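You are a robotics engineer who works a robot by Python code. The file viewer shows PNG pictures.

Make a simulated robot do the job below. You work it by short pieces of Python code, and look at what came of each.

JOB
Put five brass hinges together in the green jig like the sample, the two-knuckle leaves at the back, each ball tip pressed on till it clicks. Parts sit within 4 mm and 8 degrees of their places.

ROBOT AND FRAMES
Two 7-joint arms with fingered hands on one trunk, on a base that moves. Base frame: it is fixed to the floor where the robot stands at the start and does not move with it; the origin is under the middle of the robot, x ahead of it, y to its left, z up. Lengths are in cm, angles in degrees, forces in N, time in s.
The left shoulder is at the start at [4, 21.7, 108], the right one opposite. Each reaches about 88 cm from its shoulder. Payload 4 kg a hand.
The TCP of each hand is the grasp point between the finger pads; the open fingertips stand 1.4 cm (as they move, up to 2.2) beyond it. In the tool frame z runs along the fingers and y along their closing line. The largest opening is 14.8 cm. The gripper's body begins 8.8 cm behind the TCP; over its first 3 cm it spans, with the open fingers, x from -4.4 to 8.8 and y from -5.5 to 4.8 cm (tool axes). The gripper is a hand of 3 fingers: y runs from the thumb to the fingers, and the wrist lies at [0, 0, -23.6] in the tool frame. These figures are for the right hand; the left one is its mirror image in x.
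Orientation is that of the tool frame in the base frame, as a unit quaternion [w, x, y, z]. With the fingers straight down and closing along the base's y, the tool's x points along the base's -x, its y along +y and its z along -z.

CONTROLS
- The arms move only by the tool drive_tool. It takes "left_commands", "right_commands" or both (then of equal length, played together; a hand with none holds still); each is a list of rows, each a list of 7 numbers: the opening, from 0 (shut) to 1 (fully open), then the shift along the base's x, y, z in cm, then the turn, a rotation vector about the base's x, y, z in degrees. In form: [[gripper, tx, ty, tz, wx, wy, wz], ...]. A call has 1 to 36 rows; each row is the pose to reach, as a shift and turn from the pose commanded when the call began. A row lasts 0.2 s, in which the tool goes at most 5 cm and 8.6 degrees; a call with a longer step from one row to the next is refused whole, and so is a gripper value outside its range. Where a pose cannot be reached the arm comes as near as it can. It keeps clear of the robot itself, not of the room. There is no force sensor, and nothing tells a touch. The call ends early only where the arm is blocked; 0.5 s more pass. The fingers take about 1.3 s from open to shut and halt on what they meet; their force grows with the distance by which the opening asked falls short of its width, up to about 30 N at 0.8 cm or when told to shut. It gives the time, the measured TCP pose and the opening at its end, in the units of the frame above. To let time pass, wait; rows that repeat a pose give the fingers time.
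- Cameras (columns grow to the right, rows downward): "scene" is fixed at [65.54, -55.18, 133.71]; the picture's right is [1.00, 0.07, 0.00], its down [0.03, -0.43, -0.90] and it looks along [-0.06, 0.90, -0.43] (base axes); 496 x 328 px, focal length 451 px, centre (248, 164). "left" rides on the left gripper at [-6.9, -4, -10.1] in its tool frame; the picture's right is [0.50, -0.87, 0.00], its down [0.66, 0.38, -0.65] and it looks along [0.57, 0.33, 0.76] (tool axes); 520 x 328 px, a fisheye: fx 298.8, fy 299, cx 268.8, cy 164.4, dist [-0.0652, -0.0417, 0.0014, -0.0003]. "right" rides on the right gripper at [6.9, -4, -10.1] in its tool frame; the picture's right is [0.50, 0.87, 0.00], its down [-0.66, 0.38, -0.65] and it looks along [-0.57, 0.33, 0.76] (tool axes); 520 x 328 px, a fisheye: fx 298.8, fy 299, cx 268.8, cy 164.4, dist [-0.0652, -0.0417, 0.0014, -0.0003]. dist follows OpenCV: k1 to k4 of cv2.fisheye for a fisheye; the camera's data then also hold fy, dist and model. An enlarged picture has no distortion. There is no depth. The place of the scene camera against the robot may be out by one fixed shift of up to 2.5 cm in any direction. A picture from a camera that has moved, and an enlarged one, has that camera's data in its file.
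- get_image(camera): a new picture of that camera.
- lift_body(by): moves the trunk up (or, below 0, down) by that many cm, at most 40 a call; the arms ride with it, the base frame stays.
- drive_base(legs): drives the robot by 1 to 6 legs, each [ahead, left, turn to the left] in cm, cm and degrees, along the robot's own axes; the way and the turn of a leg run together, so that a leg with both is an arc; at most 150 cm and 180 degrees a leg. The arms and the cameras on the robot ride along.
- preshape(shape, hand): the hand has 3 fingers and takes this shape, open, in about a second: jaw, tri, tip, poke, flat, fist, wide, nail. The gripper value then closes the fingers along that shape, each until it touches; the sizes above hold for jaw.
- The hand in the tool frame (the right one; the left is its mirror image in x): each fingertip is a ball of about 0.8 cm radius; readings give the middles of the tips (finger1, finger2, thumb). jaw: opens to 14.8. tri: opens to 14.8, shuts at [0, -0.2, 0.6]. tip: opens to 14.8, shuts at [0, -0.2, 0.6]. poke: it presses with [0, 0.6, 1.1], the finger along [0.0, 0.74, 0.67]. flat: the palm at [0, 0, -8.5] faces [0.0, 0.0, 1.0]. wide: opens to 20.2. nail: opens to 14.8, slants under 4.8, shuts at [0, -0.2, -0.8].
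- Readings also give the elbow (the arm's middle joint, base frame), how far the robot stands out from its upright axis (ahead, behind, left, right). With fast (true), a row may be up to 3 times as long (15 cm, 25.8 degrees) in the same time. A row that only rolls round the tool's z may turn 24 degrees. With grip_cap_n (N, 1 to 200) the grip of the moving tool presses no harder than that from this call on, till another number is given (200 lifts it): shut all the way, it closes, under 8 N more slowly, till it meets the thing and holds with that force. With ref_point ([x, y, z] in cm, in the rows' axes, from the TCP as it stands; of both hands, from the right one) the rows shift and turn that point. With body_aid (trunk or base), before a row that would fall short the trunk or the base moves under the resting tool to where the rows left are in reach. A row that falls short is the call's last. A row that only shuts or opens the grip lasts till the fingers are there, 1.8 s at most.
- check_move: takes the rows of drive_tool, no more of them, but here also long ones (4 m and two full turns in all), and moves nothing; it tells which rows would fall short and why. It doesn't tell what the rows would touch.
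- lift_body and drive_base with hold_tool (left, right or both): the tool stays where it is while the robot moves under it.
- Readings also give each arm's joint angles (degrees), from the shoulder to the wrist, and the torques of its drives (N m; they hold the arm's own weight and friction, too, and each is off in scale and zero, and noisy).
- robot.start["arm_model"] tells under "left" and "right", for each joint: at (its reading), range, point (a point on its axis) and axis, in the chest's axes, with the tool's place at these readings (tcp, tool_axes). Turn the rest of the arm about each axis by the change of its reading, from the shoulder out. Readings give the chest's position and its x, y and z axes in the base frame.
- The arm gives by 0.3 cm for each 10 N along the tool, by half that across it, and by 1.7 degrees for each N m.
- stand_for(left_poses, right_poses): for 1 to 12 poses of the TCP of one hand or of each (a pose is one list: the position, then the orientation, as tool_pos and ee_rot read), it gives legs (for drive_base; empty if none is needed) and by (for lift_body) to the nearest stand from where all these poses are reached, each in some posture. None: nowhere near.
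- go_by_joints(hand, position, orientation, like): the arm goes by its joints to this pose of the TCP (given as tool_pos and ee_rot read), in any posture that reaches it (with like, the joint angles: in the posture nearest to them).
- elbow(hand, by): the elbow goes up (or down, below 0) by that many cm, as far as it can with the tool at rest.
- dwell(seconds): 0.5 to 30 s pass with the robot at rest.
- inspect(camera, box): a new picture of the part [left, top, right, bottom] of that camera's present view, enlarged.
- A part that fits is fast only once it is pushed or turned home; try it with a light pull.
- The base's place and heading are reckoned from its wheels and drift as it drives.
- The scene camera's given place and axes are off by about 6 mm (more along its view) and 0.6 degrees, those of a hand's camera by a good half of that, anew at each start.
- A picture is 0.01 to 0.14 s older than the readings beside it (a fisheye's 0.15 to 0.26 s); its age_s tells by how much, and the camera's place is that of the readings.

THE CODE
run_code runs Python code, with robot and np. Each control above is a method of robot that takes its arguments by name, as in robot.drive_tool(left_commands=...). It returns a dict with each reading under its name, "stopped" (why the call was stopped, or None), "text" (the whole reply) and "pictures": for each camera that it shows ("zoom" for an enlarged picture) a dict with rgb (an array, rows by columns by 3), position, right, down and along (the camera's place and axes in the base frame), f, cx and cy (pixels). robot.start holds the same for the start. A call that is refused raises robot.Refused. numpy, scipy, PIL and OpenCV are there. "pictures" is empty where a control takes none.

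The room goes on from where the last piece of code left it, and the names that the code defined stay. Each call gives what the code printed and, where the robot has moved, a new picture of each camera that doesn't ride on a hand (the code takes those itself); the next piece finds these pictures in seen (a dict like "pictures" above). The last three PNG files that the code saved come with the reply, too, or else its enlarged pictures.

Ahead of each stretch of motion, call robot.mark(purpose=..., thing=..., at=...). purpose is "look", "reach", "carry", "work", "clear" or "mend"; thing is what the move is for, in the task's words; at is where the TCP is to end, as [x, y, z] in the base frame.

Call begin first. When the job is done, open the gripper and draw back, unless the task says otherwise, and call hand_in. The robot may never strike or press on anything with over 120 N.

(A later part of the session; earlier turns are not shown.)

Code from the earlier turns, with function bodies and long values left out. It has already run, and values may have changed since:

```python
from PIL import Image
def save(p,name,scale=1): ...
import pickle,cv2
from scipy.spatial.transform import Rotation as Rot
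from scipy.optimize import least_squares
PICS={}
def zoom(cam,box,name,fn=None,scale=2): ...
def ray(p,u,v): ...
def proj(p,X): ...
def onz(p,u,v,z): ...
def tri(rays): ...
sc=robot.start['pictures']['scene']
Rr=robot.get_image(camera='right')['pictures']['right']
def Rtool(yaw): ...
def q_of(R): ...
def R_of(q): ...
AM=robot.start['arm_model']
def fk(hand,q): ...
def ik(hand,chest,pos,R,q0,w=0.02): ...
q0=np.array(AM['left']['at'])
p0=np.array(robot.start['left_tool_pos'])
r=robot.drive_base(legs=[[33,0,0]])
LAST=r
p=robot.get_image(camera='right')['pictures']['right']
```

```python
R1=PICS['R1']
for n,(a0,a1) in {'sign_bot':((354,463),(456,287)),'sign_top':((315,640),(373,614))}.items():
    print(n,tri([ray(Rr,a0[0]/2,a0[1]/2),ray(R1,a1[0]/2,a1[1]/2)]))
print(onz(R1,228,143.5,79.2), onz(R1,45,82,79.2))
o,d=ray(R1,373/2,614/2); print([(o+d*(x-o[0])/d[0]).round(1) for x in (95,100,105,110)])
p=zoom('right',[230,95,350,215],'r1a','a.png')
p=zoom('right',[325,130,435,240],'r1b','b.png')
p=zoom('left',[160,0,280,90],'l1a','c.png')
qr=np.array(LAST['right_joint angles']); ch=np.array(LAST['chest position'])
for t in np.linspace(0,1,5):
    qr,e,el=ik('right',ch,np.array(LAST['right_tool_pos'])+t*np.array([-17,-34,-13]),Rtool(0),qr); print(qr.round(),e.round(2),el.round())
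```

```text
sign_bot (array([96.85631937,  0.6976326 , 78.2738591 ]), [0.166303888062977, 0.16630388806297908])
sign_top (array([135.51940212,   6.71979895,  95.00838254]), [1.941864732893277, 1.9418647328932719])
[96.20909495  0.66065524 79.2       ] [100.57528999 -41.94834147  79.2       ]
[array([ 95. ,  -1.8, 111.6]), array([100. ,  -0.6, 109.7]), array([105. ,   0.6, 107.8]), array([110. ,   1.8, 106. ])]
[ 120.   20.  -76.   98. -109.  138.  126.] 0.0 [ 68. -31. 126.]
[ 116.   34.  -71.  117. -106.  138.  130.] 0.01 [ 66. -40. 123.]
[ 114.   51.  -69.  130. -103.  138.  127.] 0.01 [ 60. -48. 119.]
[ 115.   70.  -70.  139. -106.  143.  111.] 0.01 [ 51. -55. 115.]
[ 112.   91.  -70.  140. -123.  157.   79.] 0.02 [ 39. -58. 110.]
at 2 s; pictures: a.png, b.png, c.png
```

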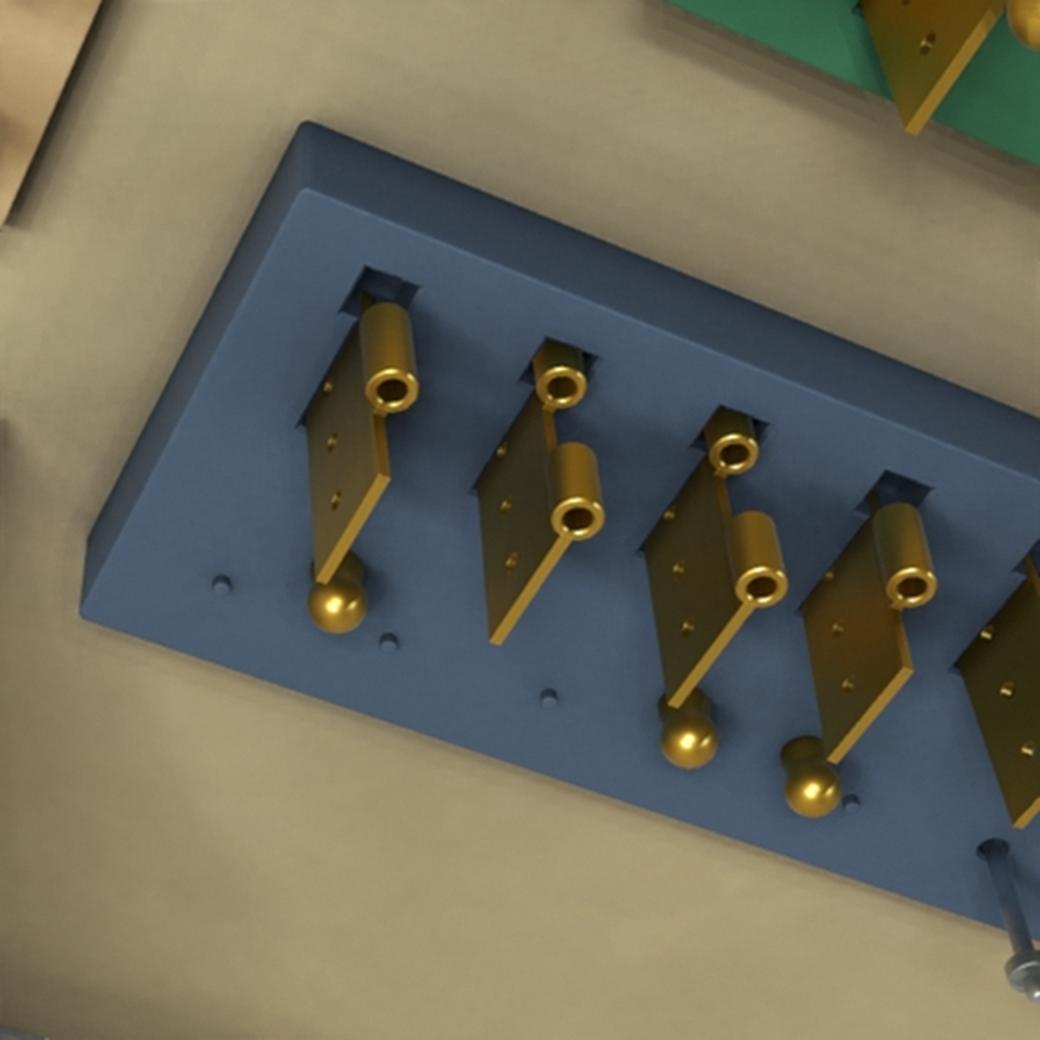

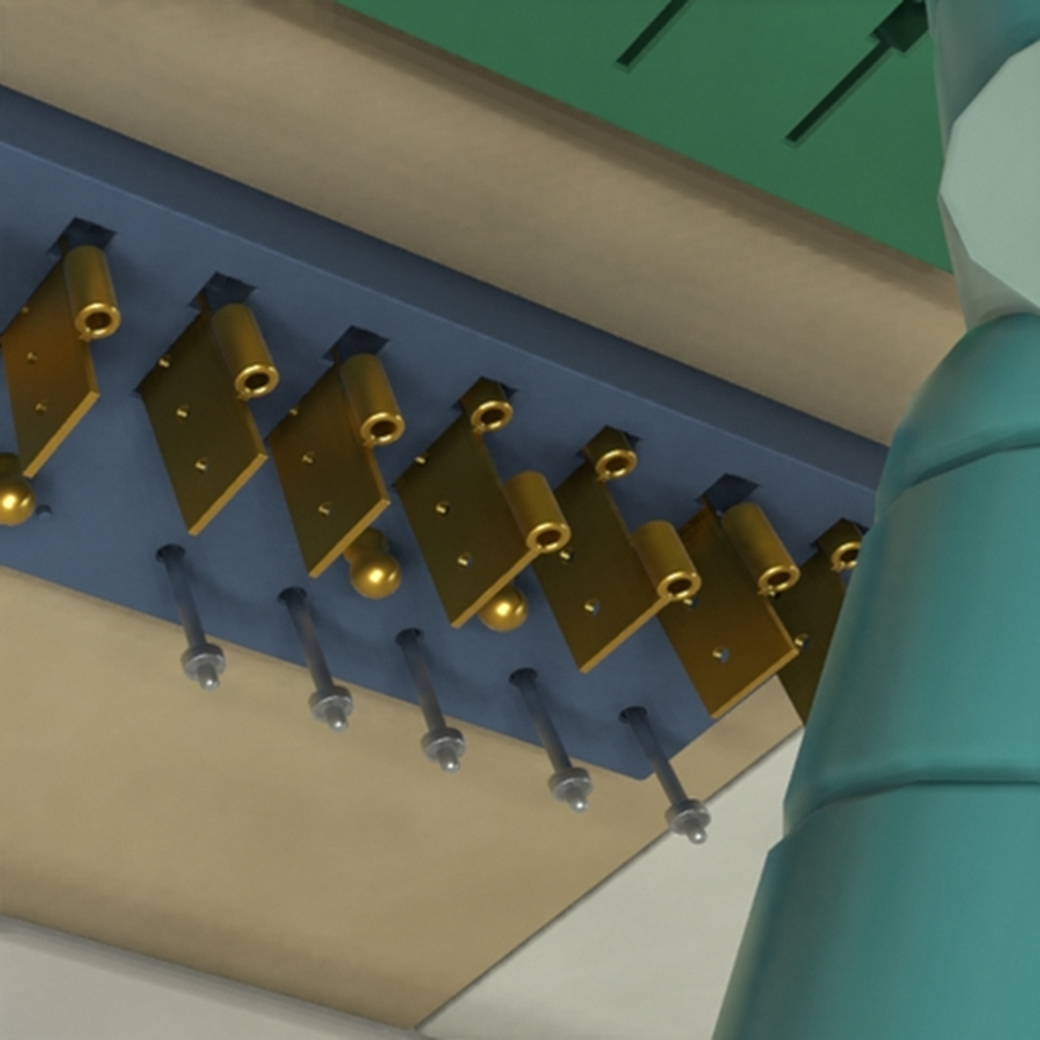

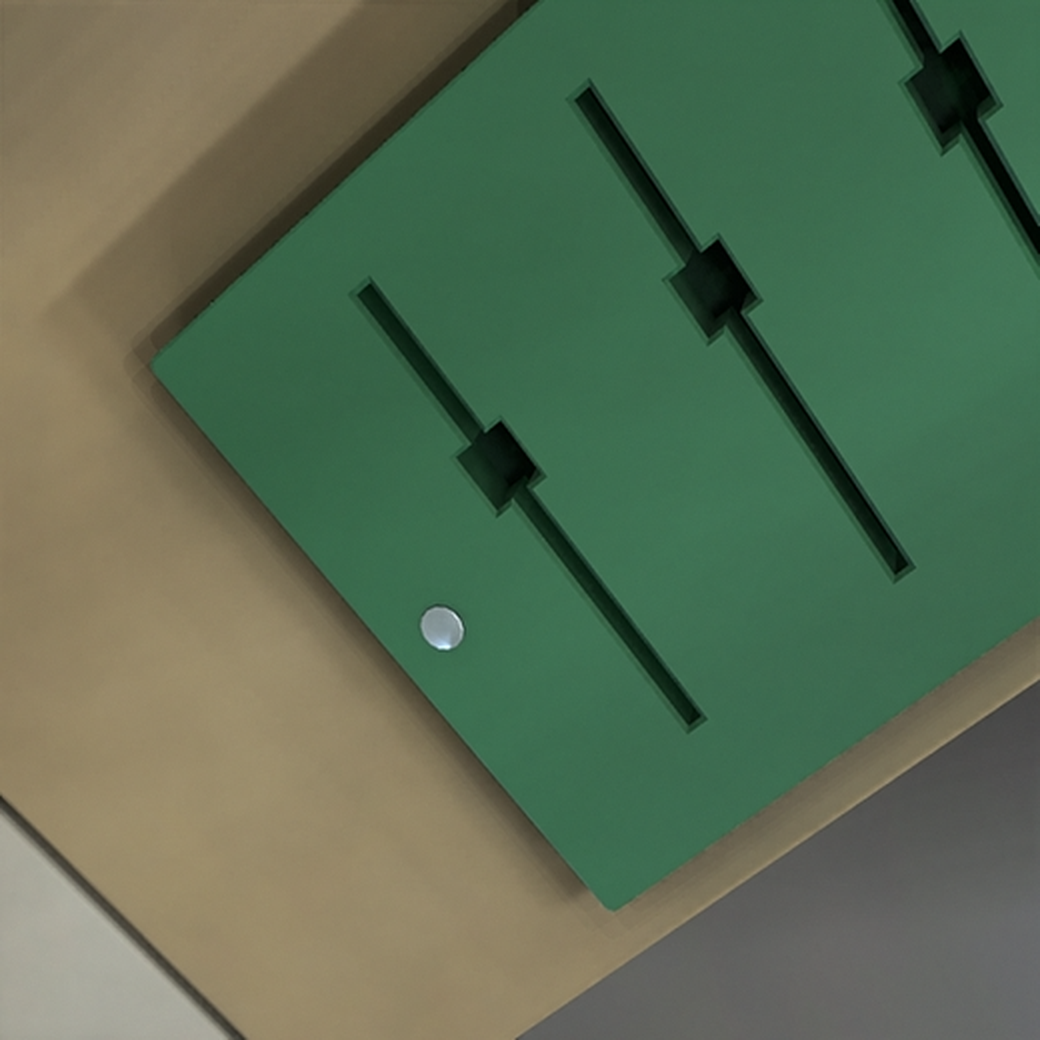

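```python
p=zoom('right',[300,15,410,125],'r1c','a.png')
p=zoom('right',[345,60,435,150],'r1d','b.png')
p=zoom('scene',[268,240,351,295],'s1','c.png')
```

```text
at 2 s; pictures: a.png, b.png, c.png
```

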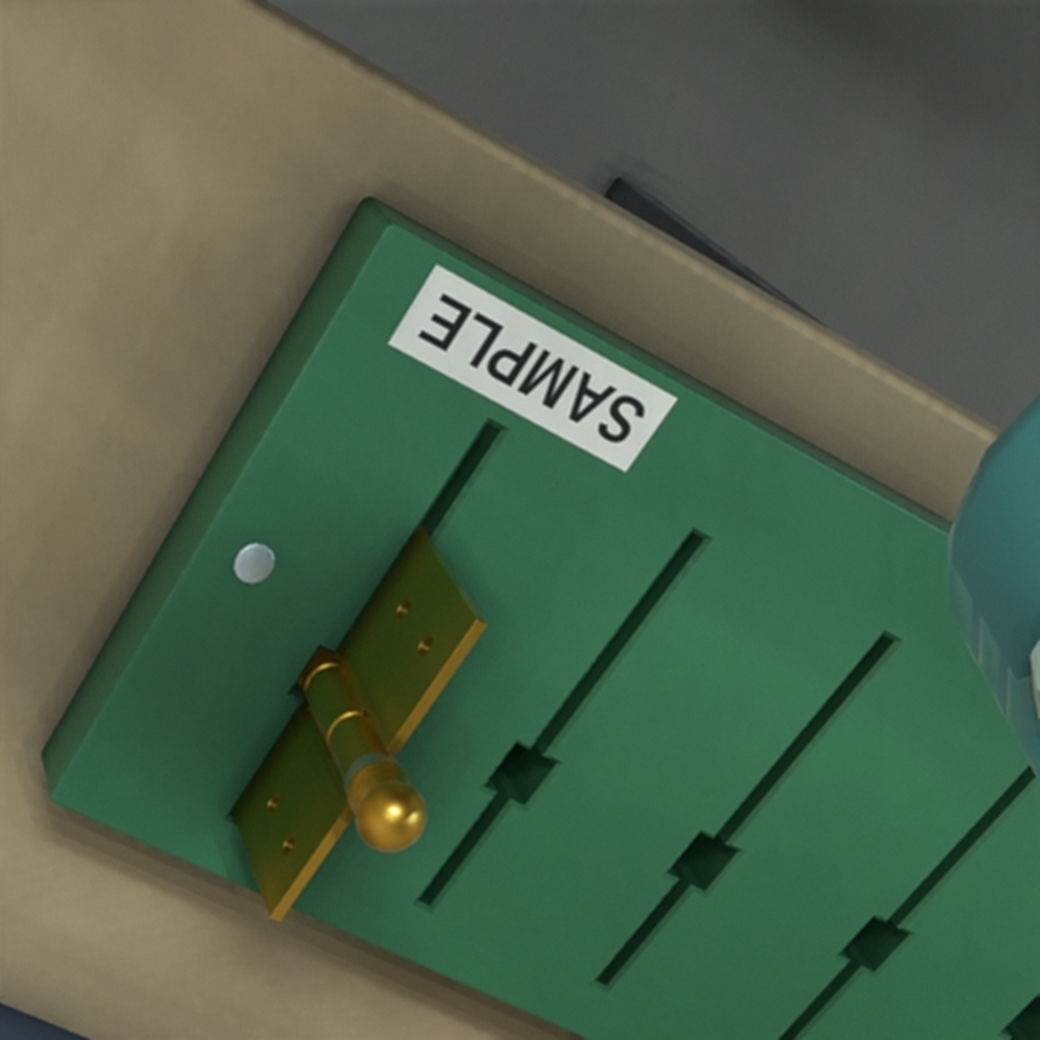

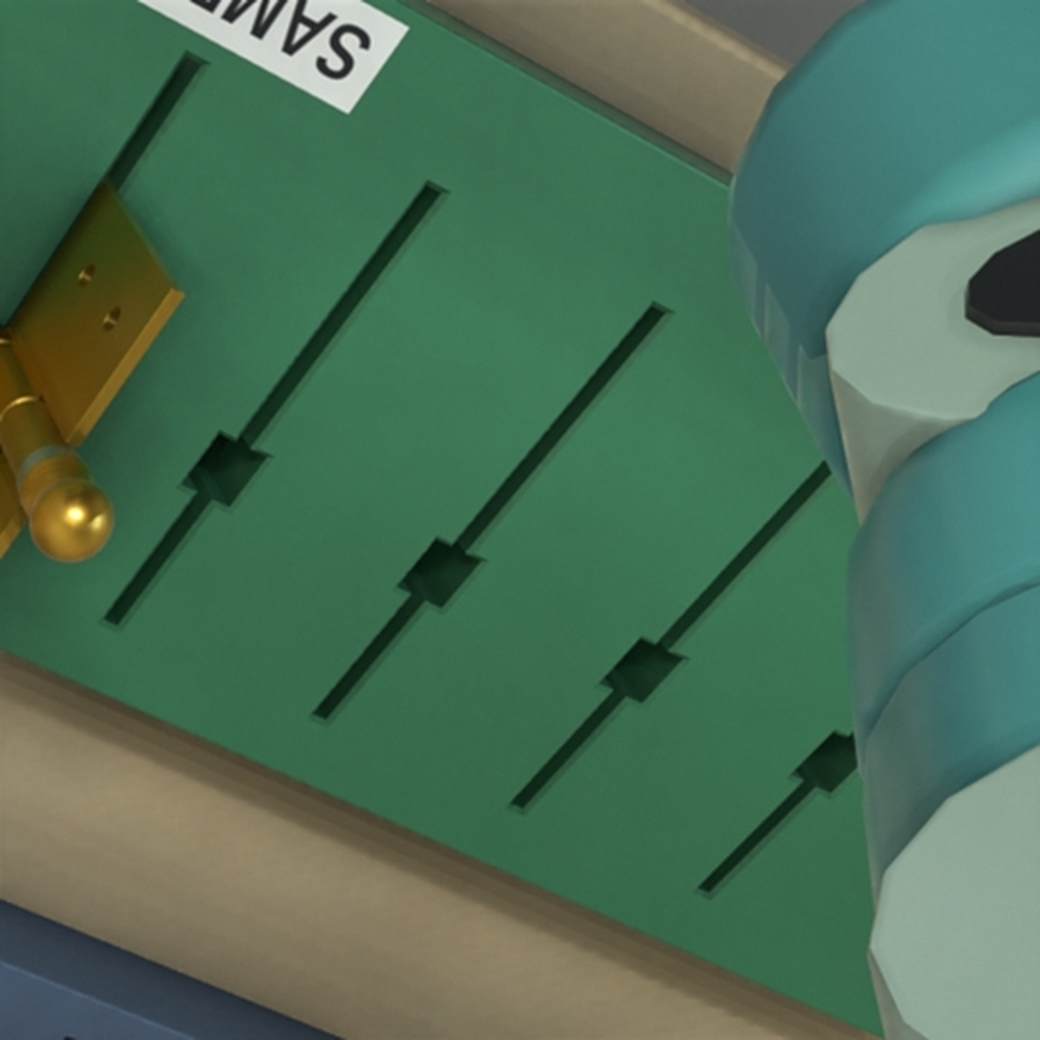

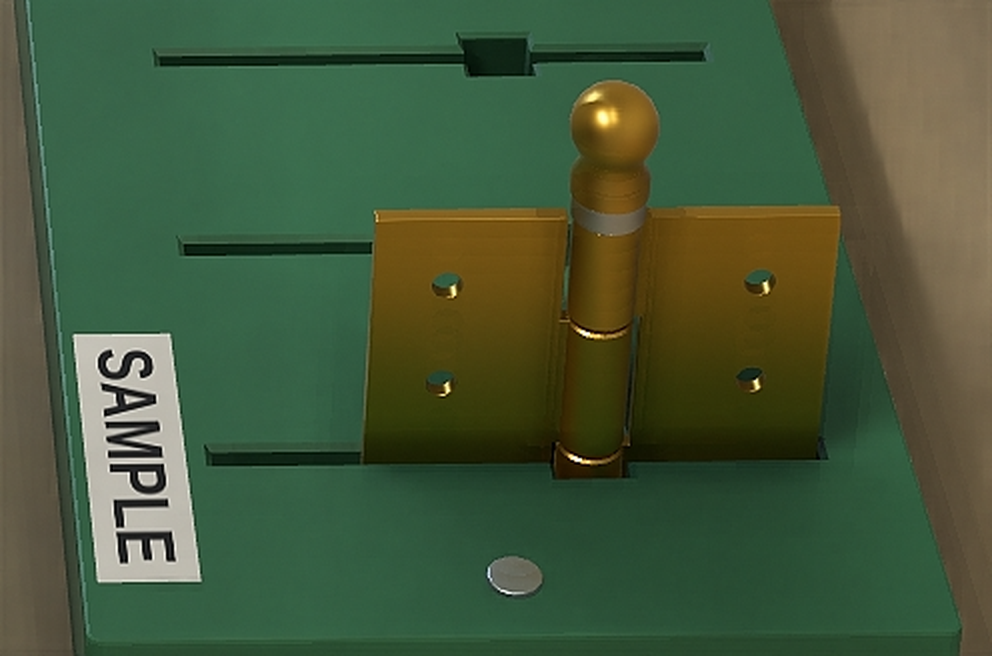

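```python
from scipy.spatial.transform import Slerp
from scipy.interpolate import PchipInterpolator
ST={'pos':np.array(LAST['left_tool_pos']),'R':Rtool(0),'g':1.0}
LOG=[]
def ease(n):
    t=np.arange(1,n+1)/n
    return 0.5*(t+ (1-np.cos(np.pi*t))/2) if n>2 else t
def mkrows(wps,R1=None,g=None,step=3.0,nmin=1,rot=None,rw=(0,1),gw=(0,1),rstep=6.5,corner=1.5):
    """wps: way points after the present commanded pose; corners are rounded; rot: rotation vector (deg) about base axes"""
    P=[ST['pos']]+[np.array(w,float) for w in wps]
    Q=[P[0]]
    for i in range(1,len(P)-1):
        a,b,c=P[i-1],P[i],P[i+1]
        la,lc=np.linalg.norm(b-a),np.linalg.norm(c-b)
        ra,rc=min(corner,la*0.5),min(corner,lc*0.5)
        A=b+(a-b)*ra/max(la,1e-9);C=b+(c-b)*rc/max(lc,1e-9)
        for t in np.linspace(0,1,8): Q.append((1-t)**2*A+2*t*(1-t)*b+t*t*C)
    Q.append(P[-1]);Q=np.array(Q)
    sl=np.r_[0,np.cumsum(np.linalg.norm(np.diff(Q,axis=0),axis=1))]
    if rot is None: rot=np.zeros(3) if R1 is None else np.degrees((R1*ST['R'].inv()).as_rotvec())
    rot=np.array(rot,float)
    n=max(nmin,int(np.ceil(sl[-1]/step)),int(np.ceil(np.linalg.norm(rot)/rstep/(rw[1]-rw[0]))),1)
    e=ease(n);t=np.arange(1,n+1)/n
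    g1=ST['g'] if g is None else g
    rows=[]
    for k in range(n):
        p=np.array([np.interp(e[k]*sl[-1],sl,Q[:,j]) for j in range(3)]) if sl[-1]>1e-6 else P[-1]
        fr=np.clip((t[k]-rw[0])/(rw[1]-rw[0]),0,1); fr=0.6*fr+0.4*(1-np.cos(np.pi*fr))/2
        fg=np.clip((t[k]-gw[0])/(gw[1]-gw[0]),0,1)
        rows.append([ST['g']+(g1-ST['g'])*fg,*(p-ST['pos']),*(rot*fr)])
    return [[float(x) for x in r_] for r_ in rows]
def play(rows,**kw):
    global LAST
    r=robot.drive_tool(left_commands=rows,**kw); LAST=r
    l=np.array(rows[-1]); ST['pos']=ST['pos']+l[1:4]; ST['R']=Rot.from_rotvec(np.radians(l[4:7]))*ST['R']; ST['g']=l[0]
    dp=np.array(r['left_tool_pos'])-ST['pos']; dr=np.degrees((R_of(r['left_ee_rot'])*ST['R'].inv()).as_rotvec())
    LOG.append((r['time'],ST['pos'].copy(),ST['R'],r))
    print(f"t={r['time']} stop={r['stopped']} cmd={ST['pos'].round(2)} read-cmd={dp.round(2)} rot={dr.round(2)} w={r['left_grip_width']} q={np.round(r['left_joint angles']).astype(int)}")
    if r['stopped']: print(r['text'])
    return r
def go(wps,kw={},**k): return play(mkrows(wps,**k),**kw)
YAW=4.8
tgt=[83.5,37,101]
rows=mkrows([tgt],R1=Rtool(YAW),g=0.2,nmin=13)
rr=[[1.0,*(np.array([-16,-33,-10.])*e).tolist(),0,0,0] for e in ease(len(rows))]
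print(robot.check_move(left_commands=rows,right_commands=rr)['text'])
robot.mark(purpose='reach',thing='two-knuckle leaf',at=tgt)
r=play(rows,right_commands=rr); print(r['text'])
p=robot.get_image(camera='left')['pictures']['left']; PICS['L2']=p; save(p,'a.png',2)
p=zoom('scene',[290,60,440,210],'s2','b.png')
```

```text
every row is in reach
left fingertips at the last pose, as now bent (base frame): [[90.0, 41.6, 100.5], [75.9, 40.4, 100.6], [84.0, 28.7, 100.6]]
right fingertips at the last pose, as now bent (base frame): [[47.9, -34.3, 102.3], [62.1, -34.3, 102.3], [55.0, -46.6, 102.3]]
t=6.4 stop=None cmd=[ 83.5  37.  101. ] read-cmd=[-0.14 -0.17  0.23] rot=[-0.12  0.11  0.36] w=3.02 q=[ 118   53 -102   86 -118  126  -96]
time: 6.4
left_tool_pos: [83.36, 36.83, 101.23]
left_ee_rot: [-0.001, -0.045, 0.999, -0.001]
left_grip_width: 3.02
left_shape: jaw
left_fingertips: [[-1.99, 1.11, 0.64], [1.95, 1.16, 0.59], [-0.02, -2.24, 0.54]]
left_joint angles: [117.9, 53.1, -102.3, 86.5, -118.4, 126.1, -96.4]
left_joint torques: [14.22, -4.58, 6.88, -1.42, -0.01, -0.09, 0.08]
left_elbow: [59.1, 49.08, 118.91]
right_tool_pos: [55.11, -38.61, 102.77]
right_ee_rot: [-0.002, 0.0, 1.0, 0.0]
right_grip_width: 14.77
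right_shape: jaw
right_fingertips: [[7.1, 4.1, 0.62], [-7.1, 4.12, 0.65], [-0.01, -8.18, 0.62]]
right_joint angles: [130.3, 86.5, -83.7, 136.1, -126.8, 165.3, 74.4]
right_joint torques: [4.02, -9.38, 4.35, -3.24, -0.05, 0.04, 0.14]
right_elbow: [40.81, -58.15, 111.71]
left joints allow a turn about the tool's z of: [80.0, -290.0]
right joints allow a turn about the tool's z of: [90.0, -250.0]
trunk travel left (down, up): [-25.0, 25.6]
robot x, y, heading: [33.22, -0.07, -0.1]
stands out: [60.1, 27.6, 56.2, 64.8]
chest position: [33.42, 0.11, 107.86]
chest axes: [[1.0, 0.0019, -0.0031], [-0.0018, 1.0, 0.0003], [0.0031, -0.0003, 1.0]]
at 6 s; pictures: scene, a.png, b.png
```

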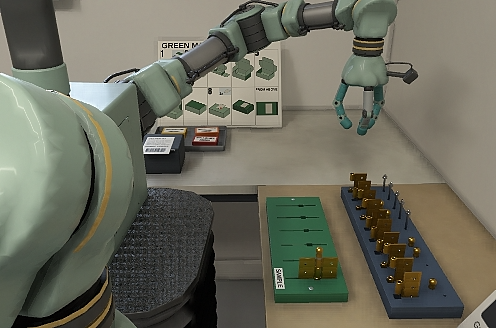

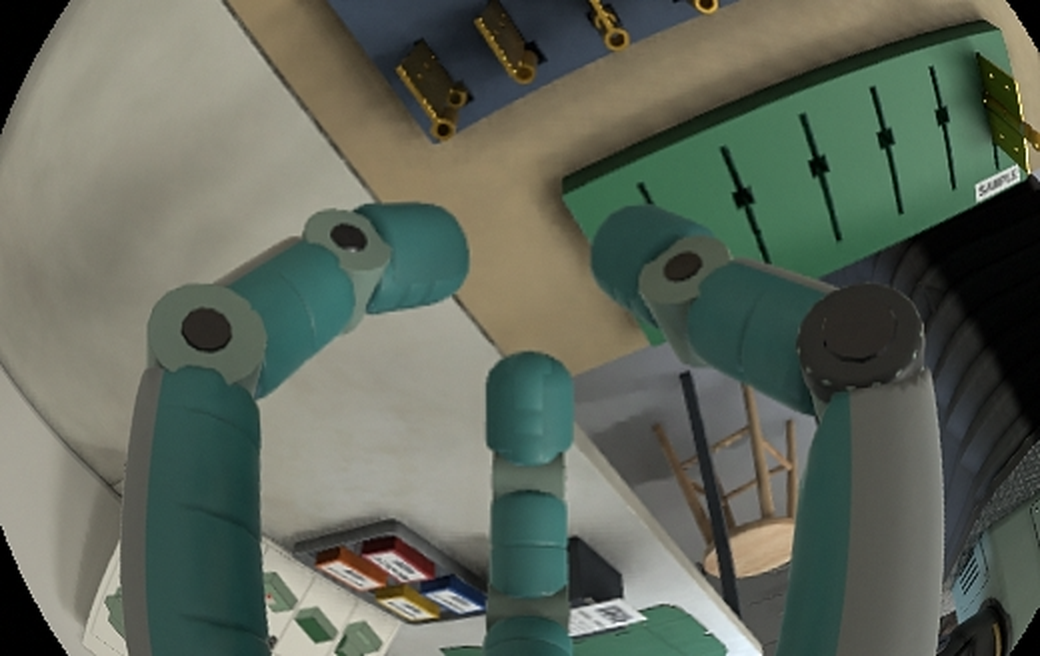

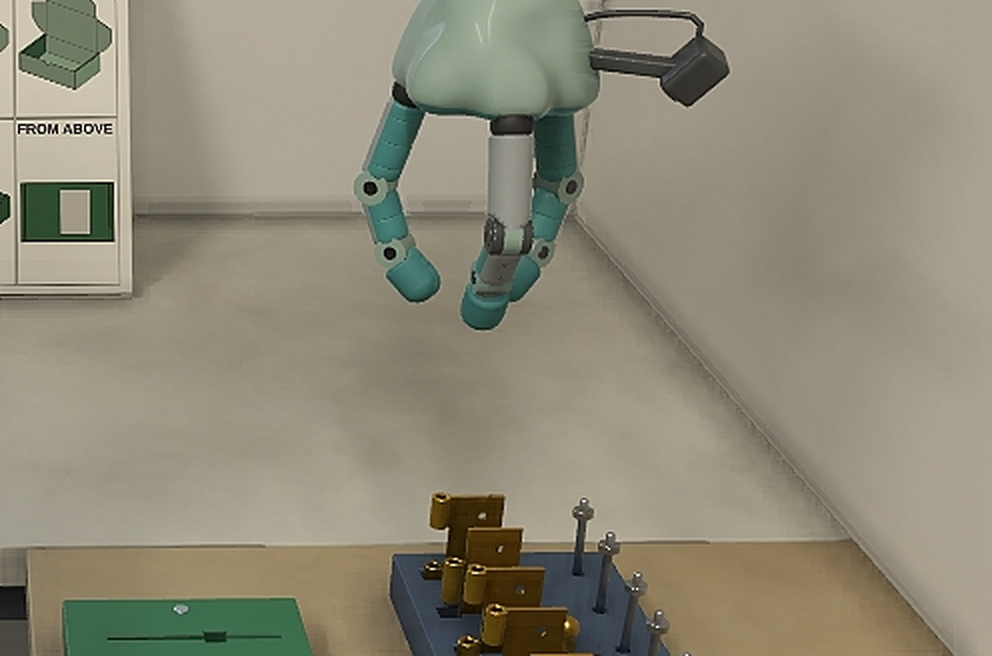

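```python
p=zoom('left',[185,0,325,90],'l2a','a.png')
p=zoom('left',[345,20,495,140],'l2b','b.png')
p=zoom('scene',[262,192,345,247],'s3','c.png')
```

```text
at 6 s; pictures: a.png, b.png, c.png
```

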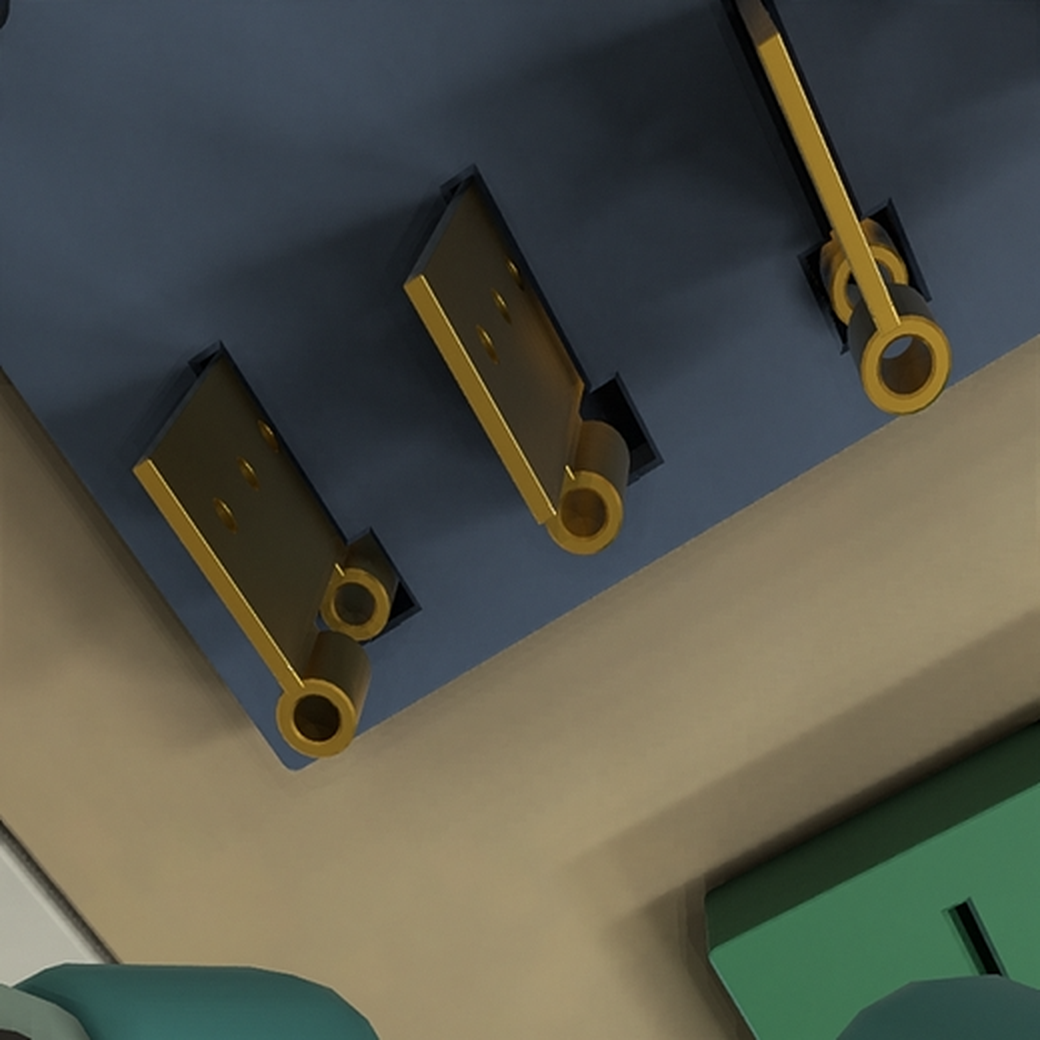

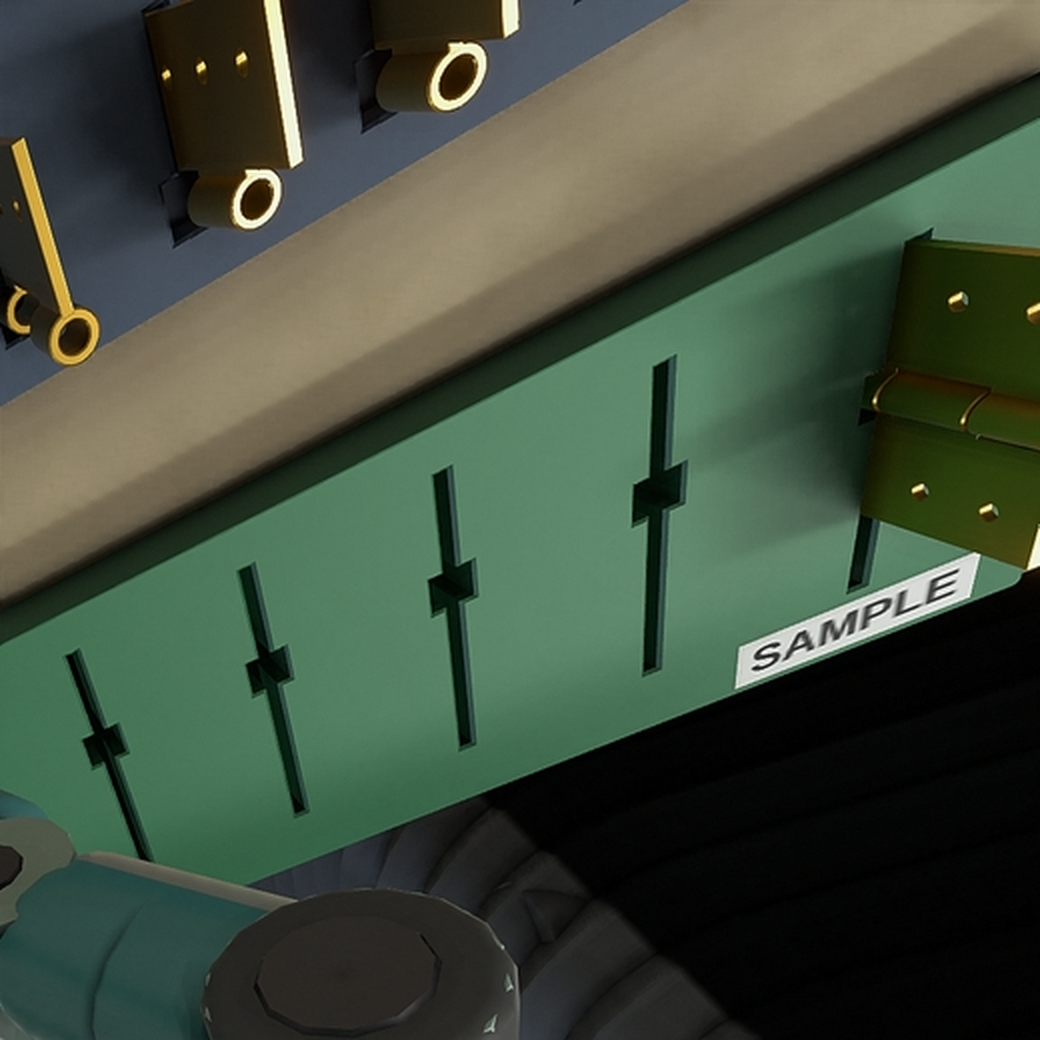

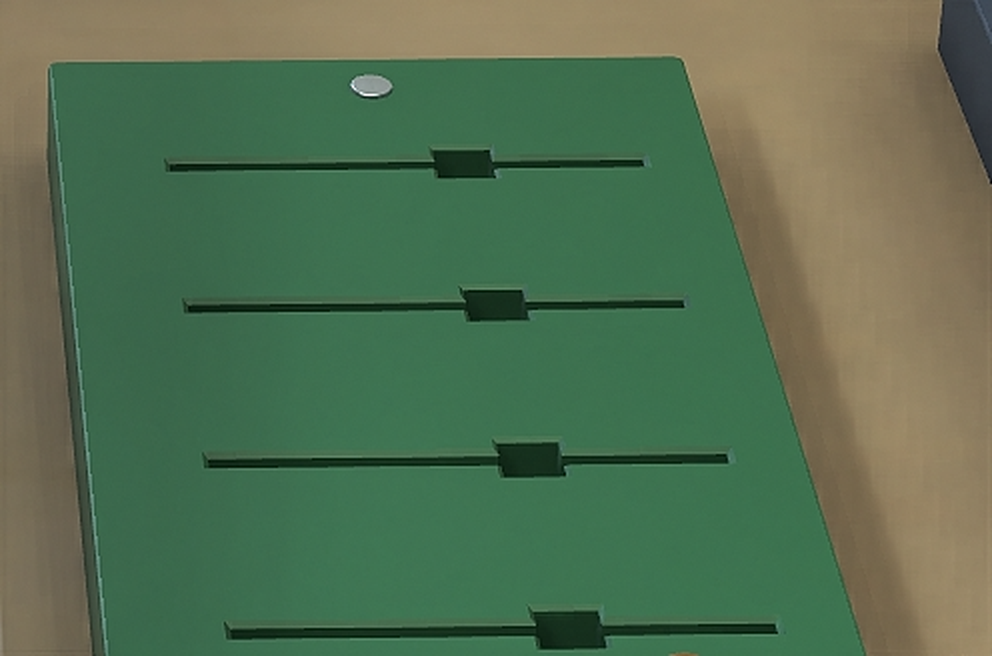

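```python
p=zoom('scene',[335,165,418,220],'s4','a.png')
p=zoom('scene',[378,262,468,322],'s5','b.png')
p=zoom('scene',[360,220,443,275],'s6','c.png')
```

```text
at 6 s; pictures: a.png, b.png, c.png
```

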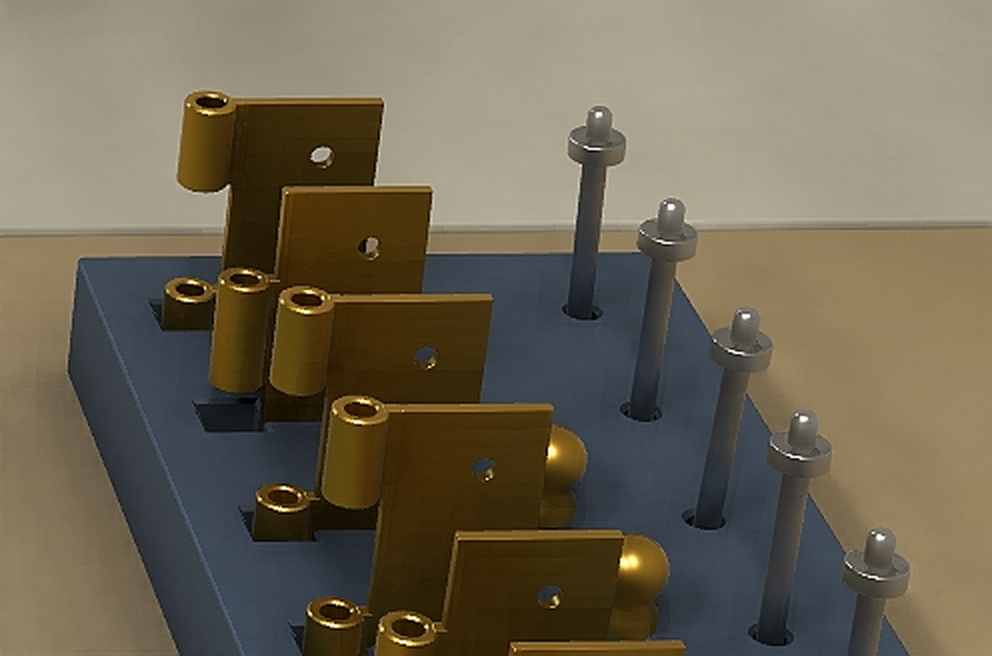

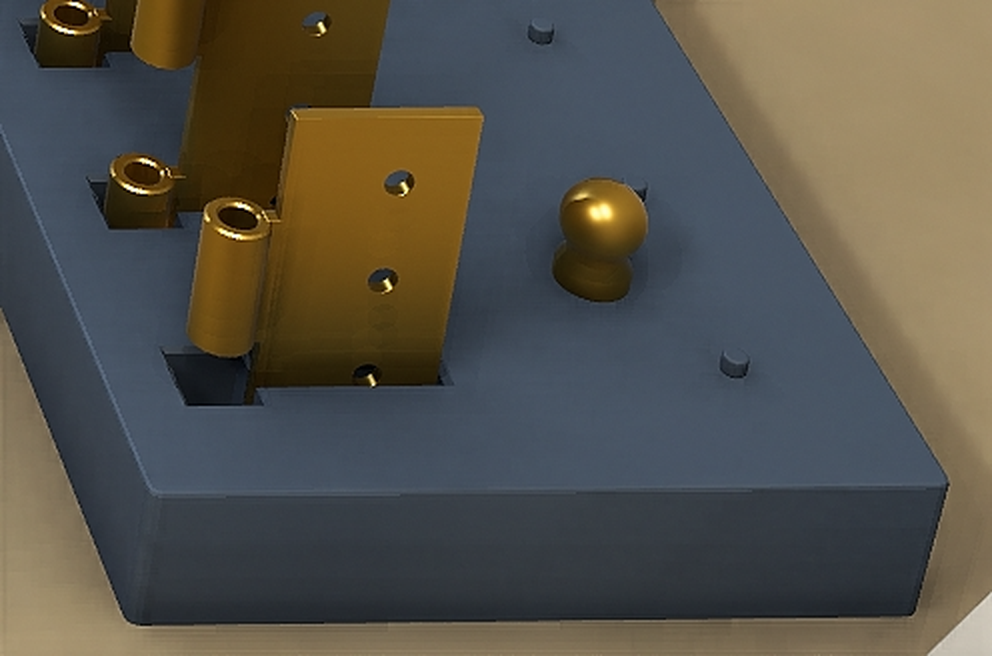

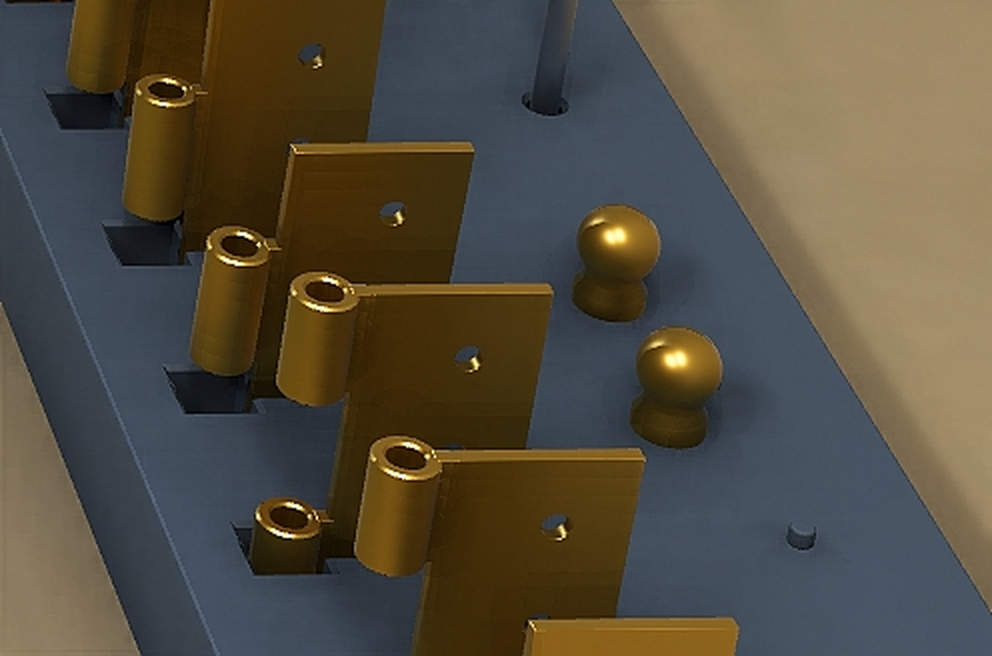

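```python
OBS=[]
def ob(pic,d):
    for k,(u,v) in d.items(): OBS.append((pic,k,u/2,v/2))
def pk(i,order,*uv):
    return {f'P{i}{o}':x for o,x in zip(order,uv)}
def en(i,e,order,*uv):
    return {f'{e}{i}{o}':x for o,x in zip(order,uv)}
oL=['+-','--','-+','++']; oS=['-+','++','+-','--']; oR=['--','-+','++','+-']
ob('l1a',{**pk(5,oL,(501,416),(546,476),(498,517),(456,457)),**en(5,'E','-+',(370,277),(349,294)),**en(5,'F','-+',(708,718),(690,733)),
 **pk(4,oL,(720,234),(763,301),(710,346),(666,279)),**en(4,'E','-+',(590,79),(568,98)),**en(4,'F','-+',(916,567),(896,583)),**pk(3,oL,(961,32),(1003,104),(943,155),(900,82)),'screwF':(442,627)})
ob('l2b',{**pk(1,oL,(688,460),(684,502),(632,526),(633,484)),**en(1,'E','-+',(677,354),(653,365)),**en(1,'F','-+',(661,669),(642,677)),
 **pk(2,oL,(474,558),(478,596),(432,617),(427,581)),**en(2,'E','-+',(452,465),(432,474)),**en(2,'F','-+',(476,744),(458,751)),
 **pk(3,oL,(287,645),(294,677),(253,696),(245,665)),**en(3,'E','-+',(256,563),(237,571)),**en(3,'F','-+',(309,810),(293,816)),
 **pk(4,oL,(120,722),(130,752),(92,769),(82,740)),**en(4,'E','-+',(80,649),(64,656)),**en(0,'F','-+',(866,586),(846,594)),
 'lab+-':(979,552),'lab--':(971,600),'lab-+':(735,689),'lab++':(738,648),'k5':(257,199),'k4':(458,76),'k6':(73,335)})
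ob('l2a',{'k9':(316,717),'m9':(355,603),'k8':(585,513),'k7':(905,364),'c9':(142,464),'c8':(412,281),'c7':(767,41),**en(5,'E','-+',(970,897),(943,911))})
ob('s3',{**pk(5,oS,(429,147),(493,146),(499,178),(435,179)),'screwF':(371,85),**en(5,'F','+-',(164,157),(166,171)),**en(5,'E','+-',(647,155),(650,167)),
 **pk(4,oS,(459,286),(526,285),(532,320),(465,321)),**en(4,'F','+-',(182,298),(184,312)),**en(4,'E','+-',(687,295),(690,308)),
 **pk(3,oS,(492,439),(561,438),(568,476),(498,477)),**en(3,'F','+-',(202,452),(204,468)),**en(3,'E','+-',(731,449),(735,463)),
 **pk(2,oS,(528,607),(602,606),(609,648),(535,649)),**en(2,'F','+-',(224,622),(226,639)),**en(2,'E','+-',(779,618),(783,634))})
ob('s1',{**pk(2,oS,(456,33),(529,32),(537,75),(463,76)),**en(1,'F','+-',(177,236),(179,255)),**en(0,'F','+-',(204,445),(206,465)),'P0--':(553,479),'P0+-':(637,477),'E0-':(829,459),
 'screwN':(515,575),'lab-+':(73,334),'lab++':(170,333),'lab+-':(202,581),'lab--':(98,583),'ballS':(615,124),'sB':(375,215),'sA':(839,212)})
ob('r1c',{**pk(1,oR,(519,741),(562,763),(527,805),(486,783)),**en(1,'F','-+',(694,529),(712,538)),**en(1,'E','-+',(416,903),(432,911)),
 **pk(2,oR,(706,831),(742,850),(704,891),(668,873)),**en(2,'F','-+',(886,631),(901,639)),**en(2,'E','-+',(595,983),(609,990)),**pk(3,oR,(877,916),(912,933),(873,972),(841,955)),
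 **en(0,'F','-+',(489,420),(509,429)),'screwN':(254,562),'lab--':(437,264),'lab-+':(678,399),'lab++':(626,472),'lab+-':(388,343),'ballS':(391,816),'sB':(482,622),'sA':(274,918)})
ob('r1a',{'k0':(392,390),'k1':(577,517),'m1':(561,385),'k2':(761,586),'m2':(733,453),'k3':(911,586),'c0':(322,581),'c1':(496,642),'c2':(675,704),'c3':(833,761),
 'b0':(337,604),'b1':(689,740),'b2':(812,789),'g0':(222,585),'g2':(549,698),'h0':(993,850)})
ob('r1b',{'k3':(97,319),'k4':(255,381),'k5':(381,428),'k6':(547,535),'m6':(491,415),'k7':(678,585),'m7':(615,462),'k8':(777,577),'c3':(28,475),'c5':(314,575),'c6':(455,626),'c7':(585,671),'c8':(714,717),
 'b3':(375,573),'b4':(503,607),'p0':(209,679),'p1':(338,720),'p2':(450,761),'p3':(578,800),'p4':(697,833),'h0':(170,553),'h1':(292,595),'h2':(409,636),'h3':(523,677),'h4':(632,714)})
ob('s4',{'k9':(210,101),'m9':(188,290),'k8':(242,279),'k7':(305,299),'m7':(282,497),'k6':(360,409),'m6':(334,612),'k5':(407,627),'c9':(383,102),'c8':(431,189),'c7':(492,298),'c6':(552,408),'c5':(622,535),
 'p4':(599,117),'p3':(671,210),'p2':(745,320),'p1':(803,423),'p0':(880,541),'h4':(582,312),'h3':(641,411),'h2':(704,519),'h1':(771,635),'b3':(637,566),'b4':(556,456)})
ob('s5',{'k0':(236,216),'m1':(142,172),'m2':(70,16),'c0':(483,114),'b0':(603,219),'g0':(735,357),'g2':(541,25)})
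ob('s6',{'k4':(165,90),'k3':(237,244),'k2':(324,290),'k1':(405,456),'m1':(288,517),'c3':(473,147),'c2':(552,290),'c1':(644,455),'b2':(619,245),'b1':(679,368),'g2':(801,529),'h0':(545,103)})
def grp(pic): return 's' if pic[0]=='s' else pic[:2] if not pic[2].isdigit() else pic[:3]
def campose(p): return np.array(p['position'],float), Rot.from_matrix(np.array([p['right'],p['down'],p['along']]).T)
def withpose(p,pos,R):
    M=R.as_matrix(); q=dict(p); q.update(position=pos,right=M[:,0],down=M[:,1],along=M[:,2]); return q
def adj(p,*ds):
    pos,R=campose(p)
    for d in ds:
        pos=pos+R.apply(d[:3]); R=R*Rot.from_rotvec(np.radians(d[3:6]))
    return withpose(p,pos,R)
def jigpt(J,k):
    x,y,z,yaw,pitch,a,b,uA,uB=J; i=int(k[1]); sg=lambda c:1 if c=='+' else -1
    if k[0]=='P': u,v=a*sg(k[2]),a*sg(k[3])
    elif k[0]=='E': u,v=uA,b*sg(k[2])
    else: u,v=-uB,b*sg(k[2])
    v+=i*pitch; c,s_=np.cos(np.radians(yaw)),np.sin(np.radians(yaw))
    return np.array([x+c*u-s_*v,y+s_*u+c*v,z])
isj=lambda k:k[0] in 'PEF'
def bundle(verbose=True):
    global J,HE,DG,PT
    groups=sorted({grp(o[0]) for o in OBS}); names=sorted({o[1] for o in OBS if not isj(o[1])})
    X0=[]
    for n in names:
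        X0.append(PT[n] if n in PT else tri([ray(PICS[o[0]],o[2],o[3]) for o in OBS if o[1]==n])[0])
    x0=np.r_[J,HE['l'],HE['r'],np.concatenate([DG.get(g,np.zeros(6)) for g in groups]),np.ravel(X0)]
    bypic={}
    for o in OBS: bypic.setdefault(o[0],[]).append(o)
    def un(x):
        return x[:9],{'l':x[9:15],'r':x[15:21]},dict(zip(groups,x[21:21+6*len(groups)].reshape(-1,6))),dict(zip(names,x[21+6*len(groups):].reshape(-1,3)))
    def f(x,det=False):
        J_,H,D,P=un(x); res=[];info=[]
        for pic,os_ in bypic.items():
            g=grp(pic); c=adj(PICS[pic],D[g]) if g=='s' else adj(PICS[pic],D[g],H[g[0]])
            X=np.array([jigpt(J_,o[1]) if isj(o[1]) else P[o[1]] for o in os_])
            e=proj(c,X)-np.array([o[2:] for o in os_]); res.append(e.ravel()/0.6); info+=[(pic,o[1],ee) for o,ee in zip(os_,e)]
        if det: return info
        for h in 'lr': res.append(H[h]/np.array([.25,.25,.25,.3,.3,.3]))
        for g in groups: res.append(D[g]/(np.array([2,2,2,.6,.6,.6]) if g=='s' else np.array([.06,.06,.06,.15,.15,.15])*(2 if g[0]=='r' else 1)))
        return np.concatenate(res)
    r=least_squares(f,x0,loss='soft_l1',f_scale=2,x_scale='jac'); J,HE,DG,PT=un(r.x)
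    info=f(r.x,True); e=np.array([i[2] for i in info])
    print('rms px',np.sqrt((e**2).mean()).round(2),[(i[0],i[1],i[2].round(1)) for i in info if np.linalg.norm(i[2])>1.8])
    print('J',J.round(3)); print('HE',{k:v.round(2) for k,v in HE.items()}); print('DG',{k:v.round(2) for k,v in DG.items()})
J=np.array([73.4,9.3,81.1,4.8,5,0.68,0.23,3.4,5.9]);HE={'l':np.zeros(6),'r':np.zeros(6)};DG={};PT={}
bundle()
def toJ(X): return Rot.from_euler('z',-J[3],degrees=True).apply(np.array(X)-J[:3])
def frJ(U): return Rot.from_euler('z',J[3],degrees=True).apply(np.array(U,float))+J[:3]
for k in PT: print(k,PT[k].round(2),toJ(PT[k]).round(2))
```

```text
rms px 3.19 [('r1c', 'P1+-', array([-1.8,  2.1])), ('r1c', 'P2--', array([-2.4, -0.7])), ('r1c', 'P2++', array([1.4, 1.5])), ('r1c', 'P3++', array([1.5, 1.3])), ('r1c', 'P3+-', array([-2.3,  0.4])), ('s5', 'm1', array([-34.5, -50.4])), ('s6', 'm1', array([ 1.6, 30.7]))]
J [74.321  9.464 82.496  4.882  4.981  0.596  0.235  3.533  5.704]
HE {'l': array([-0.07, -0.38,  0.54,  0.16,  0.06, -0.2 ]), 'r': array([-0.07,  0.26, -0.63, -0.07, -0.09,  0.12])}
DG {'l1': array([ 0.  , -0.03,  0.07,  0.01,  0.01,  0.03]), 'l2': array([-0.01,  0.01, -0.04,  0.03,  0.  , -0.08]), 'r1': array([-0.02,  0.05, -0.1 , -0.07, -0.09,  0.12]), 's': array([ 1.3 , -1.79, -0.52, -0.09, -0.2 ,  0.05])}
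b0 [93.61  7.67 84.24] [19.06 -3.43  1.74]
b1 [93.23 16.45 84.19] [19.43  5.35  1.7 ]
b2 [93.13 19.76 84.18] [19.61  8.66  1.68]
b3 [90.68 29.89 84.16] [18.04 18.96  1.67]
b4 [90.01 33.86 84.08] [17.71 22.97  1.59]
ballS [74.33  9.42 88.5 ] [ 0.01 -0.04  6.  ]
c0 [90.66  5.63 87.76] [15.95 -5.21  5.27]
c1 [90.33  9.34 87.77] [15.94 -1.49  5.28]
c2 [90.   13.35 87.73] [15.95  2.54  5.23]
c3 [89.67 17.03 87.78] [15.93  6.23  5.28]
c5 [89.02 25.11 87.68] [15.98 14.34  5.19]
c6 [88.64 29.3  87.73] [15.96 18.55  5.23]
c7 [88.25 33.21 87.8 ] [15.9  22.47  5.3 ]
c8 [87.89 37.44 87.8 ] [15.9  26.72  5.3 ]
c9 [87.57 41.1  87.77] [15.89 30.4   5.28]
g0 [95.13  5.69 83.31] [20.42 -5.53  0.82]
g2 [94.43 13.59 83.35] [20.39  2.4   0.85]
h0 [93.49 25.61 83.04] [20.47 14.45  0.55]
h1 [93.17 29.63 82.99] [20.49 18.49  0.5 ]
h2 [92.82 33.58 83.01] [20.49 22.46  0.52]
h3 [92.5  37.62 83.  ] [20.51 26.5   0.5 ]
h4 [92.15 41.59 82.97] [20.5  30.49  0.47]
k0 [87.2   5.17 86.02] [12.47 -5.37  3.52]
k1 [86.88  8.94 87.88] [12.47 -1.6   5.38]
k2 [86.54 12.91 87.88] [12.47  2.39  5.38]
k3 [86.2  16.66 86.04] [12.44  6.16  3.54]
k4 [85.9  21.16 85.9 ] [12.54 10.67  3.4 ]
k5 [85.58 24.76 85.91] [12.52 14.28  3.41]
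k6 [85.25 28.94 87.74] [12.55 18.47  5.25]
k7 [84.91 32.91 87.76] [12.54 22.46  5.26]
k8 [84.52 37.03 85.91] [12.51 26.59  3.41]
k9 [84.23 40.81 87.8 ] [12.54 30.39  5.3 ]
lab++ [68.09 11.74 82.53] [-6.01  2.8   0.03]
lab+- [68.57  6.18 82.51] [-6.01 -2.78  0.02]
lab-+ [66.61 11.6  82.54] [-7.5   2.78  0.05]
lab-- [67.07  6.01 82.55] [-7.51 -2.82  0.06]
m1 [85.17  7.56 86.71] [10.64 -2.82  4.21]
m2 [86.56 12.91 83.65] [12.49  2.4   1.16]
m6 [85.21 28.85 83.63] [12.5  18.38  1.13]
m7 [84.86 32.78 83.64] [12.48 22.33  1.14]
m9 [84.2  40.81 83.57] [12.52 30.39  1.08]
p0 [93.5  25.76 87.35] [20.5  14.61  4.86]
p1 [93.14 29.76 87.32] [20.48 18.62  4.83]
p2 [92.96 33.5  87.31] [20.61 22.37  4.82]
p3 [92.48 37.66 87.36] [20.49 26.55  4.86]
p4 [91.92 41.59 87.33] [20.27 30.51  4.83]
sA [77.7   9.71 86.89] [ 3.39 -0.04  4.4 ]
sB [70.96  9.15 86.91] [-3.38 -0.03  4.41]
screwF [70.5  36.95 82.57] [-1.46 27.71  0.08]
screwN [73.08  6.5  82.64] [-1.49 -2.85  0.14]
at 6 s; pictures: none, as the robot has not moved
```

```python
OBS=[(o[0],'m2',o[2],o[3]) if (o[0],o[1])==('s6','m1') else o for o in OBS]; PT.pop('m1'); bundle()
def canvas(p,scale=2): return np.array(Image.fromarray(p['rgb']).resize((p['rgb'].shape[1]*scale,p['rgb'].shape[0]*scale),Image.LANCZOS))
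def poly(im,c,X,col=(255,0,0),closed=False,scale=2):
    uv=proj(c,X)*scale-0.5
    if np.all(np.abs(uv)<1e4): cv2.polylines(im,[np.round(uv*16).astype(np.int32)],closed,col,1,cv2.LINE_AA,4)
def sph(c,C,r,n=48):
    d=C-c['position'];L_=np.linalg.norm(d);d=d/L_
    a=np.cross(d,[0.1,0.2,1]);a/=np.linalg.norm(a);b=np.cross(d,a);t=np.linspace(0,2*np.pi,n,endpoint=False)
    return C-d*r*r/L_+r*np.sqrt(1-(r/L_)**2)*(np.outer(np.cos(t),a)+np.outer(np.sin(t),b))
def tipsW(r): return np.array(r['left_tool_pos'])+R_of(r['left_ee_rot']).apply(np.array(r['left_fingertips']))
p=zoom('left',[165,80,375,250],'l2c'); im=canvas(p)
for C in tipsW(LAST):
    poly(im,p,sph(p,C,0.8),(255,0,0),True); c=adj(p,HE['l']); poly(im,c,sph(c,C,0.8),(255,255,0),True)
Image.fromarray(im).save('a.png')
p=zoom('scene',[320,85,403,140],'s7'); im=canvas(p); c=adj(p,DG['s'])
for C in tipsW(LAST): poly(im,c,sph(c,C,0.8),(255,255,0),True)
Image.fromarray(im).save('b.png')
```

```text
rms px 0.5 [('r1c', 'P1+-', array([-1.8,  2.1])), ('r1c', 'P2--', array([-2.4, -0.7])), ('r1c', 'P2++', array([1.4, 1.5])), ('r1c', 'P3++', array([1.6, 1.3])), ('r1c', 'P3+-', array([-2.3,  0.4]))]
J [74.324  9.461 82.497  4.883  4.981  0.596  0.235  3.533  5.704]
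HE {'l': array([-0.07, -0.38,  0.54,  0.16,  0.06, -0.2 ]), 'r': array([-0.07,  0.26, -0.63, -0.07, -0.1 ,  0.11])}
DG {'l1': array([ 0.  , -0.03,  0.07,  0.01,  0.01,  0.03]), 'l2': array([-0.01,  0.01, -0.04,  0.03,  0.  , -0.08]), 'r1': array([-0.02,  0.05, -0.1 , -0.07, -0.1 ,  0.11]), 's': array([ 1.3 , -1.79, -0.52, -0.09, -0.2 ,  0.05])}
at 6 s; pictures: a.png, b.png
```

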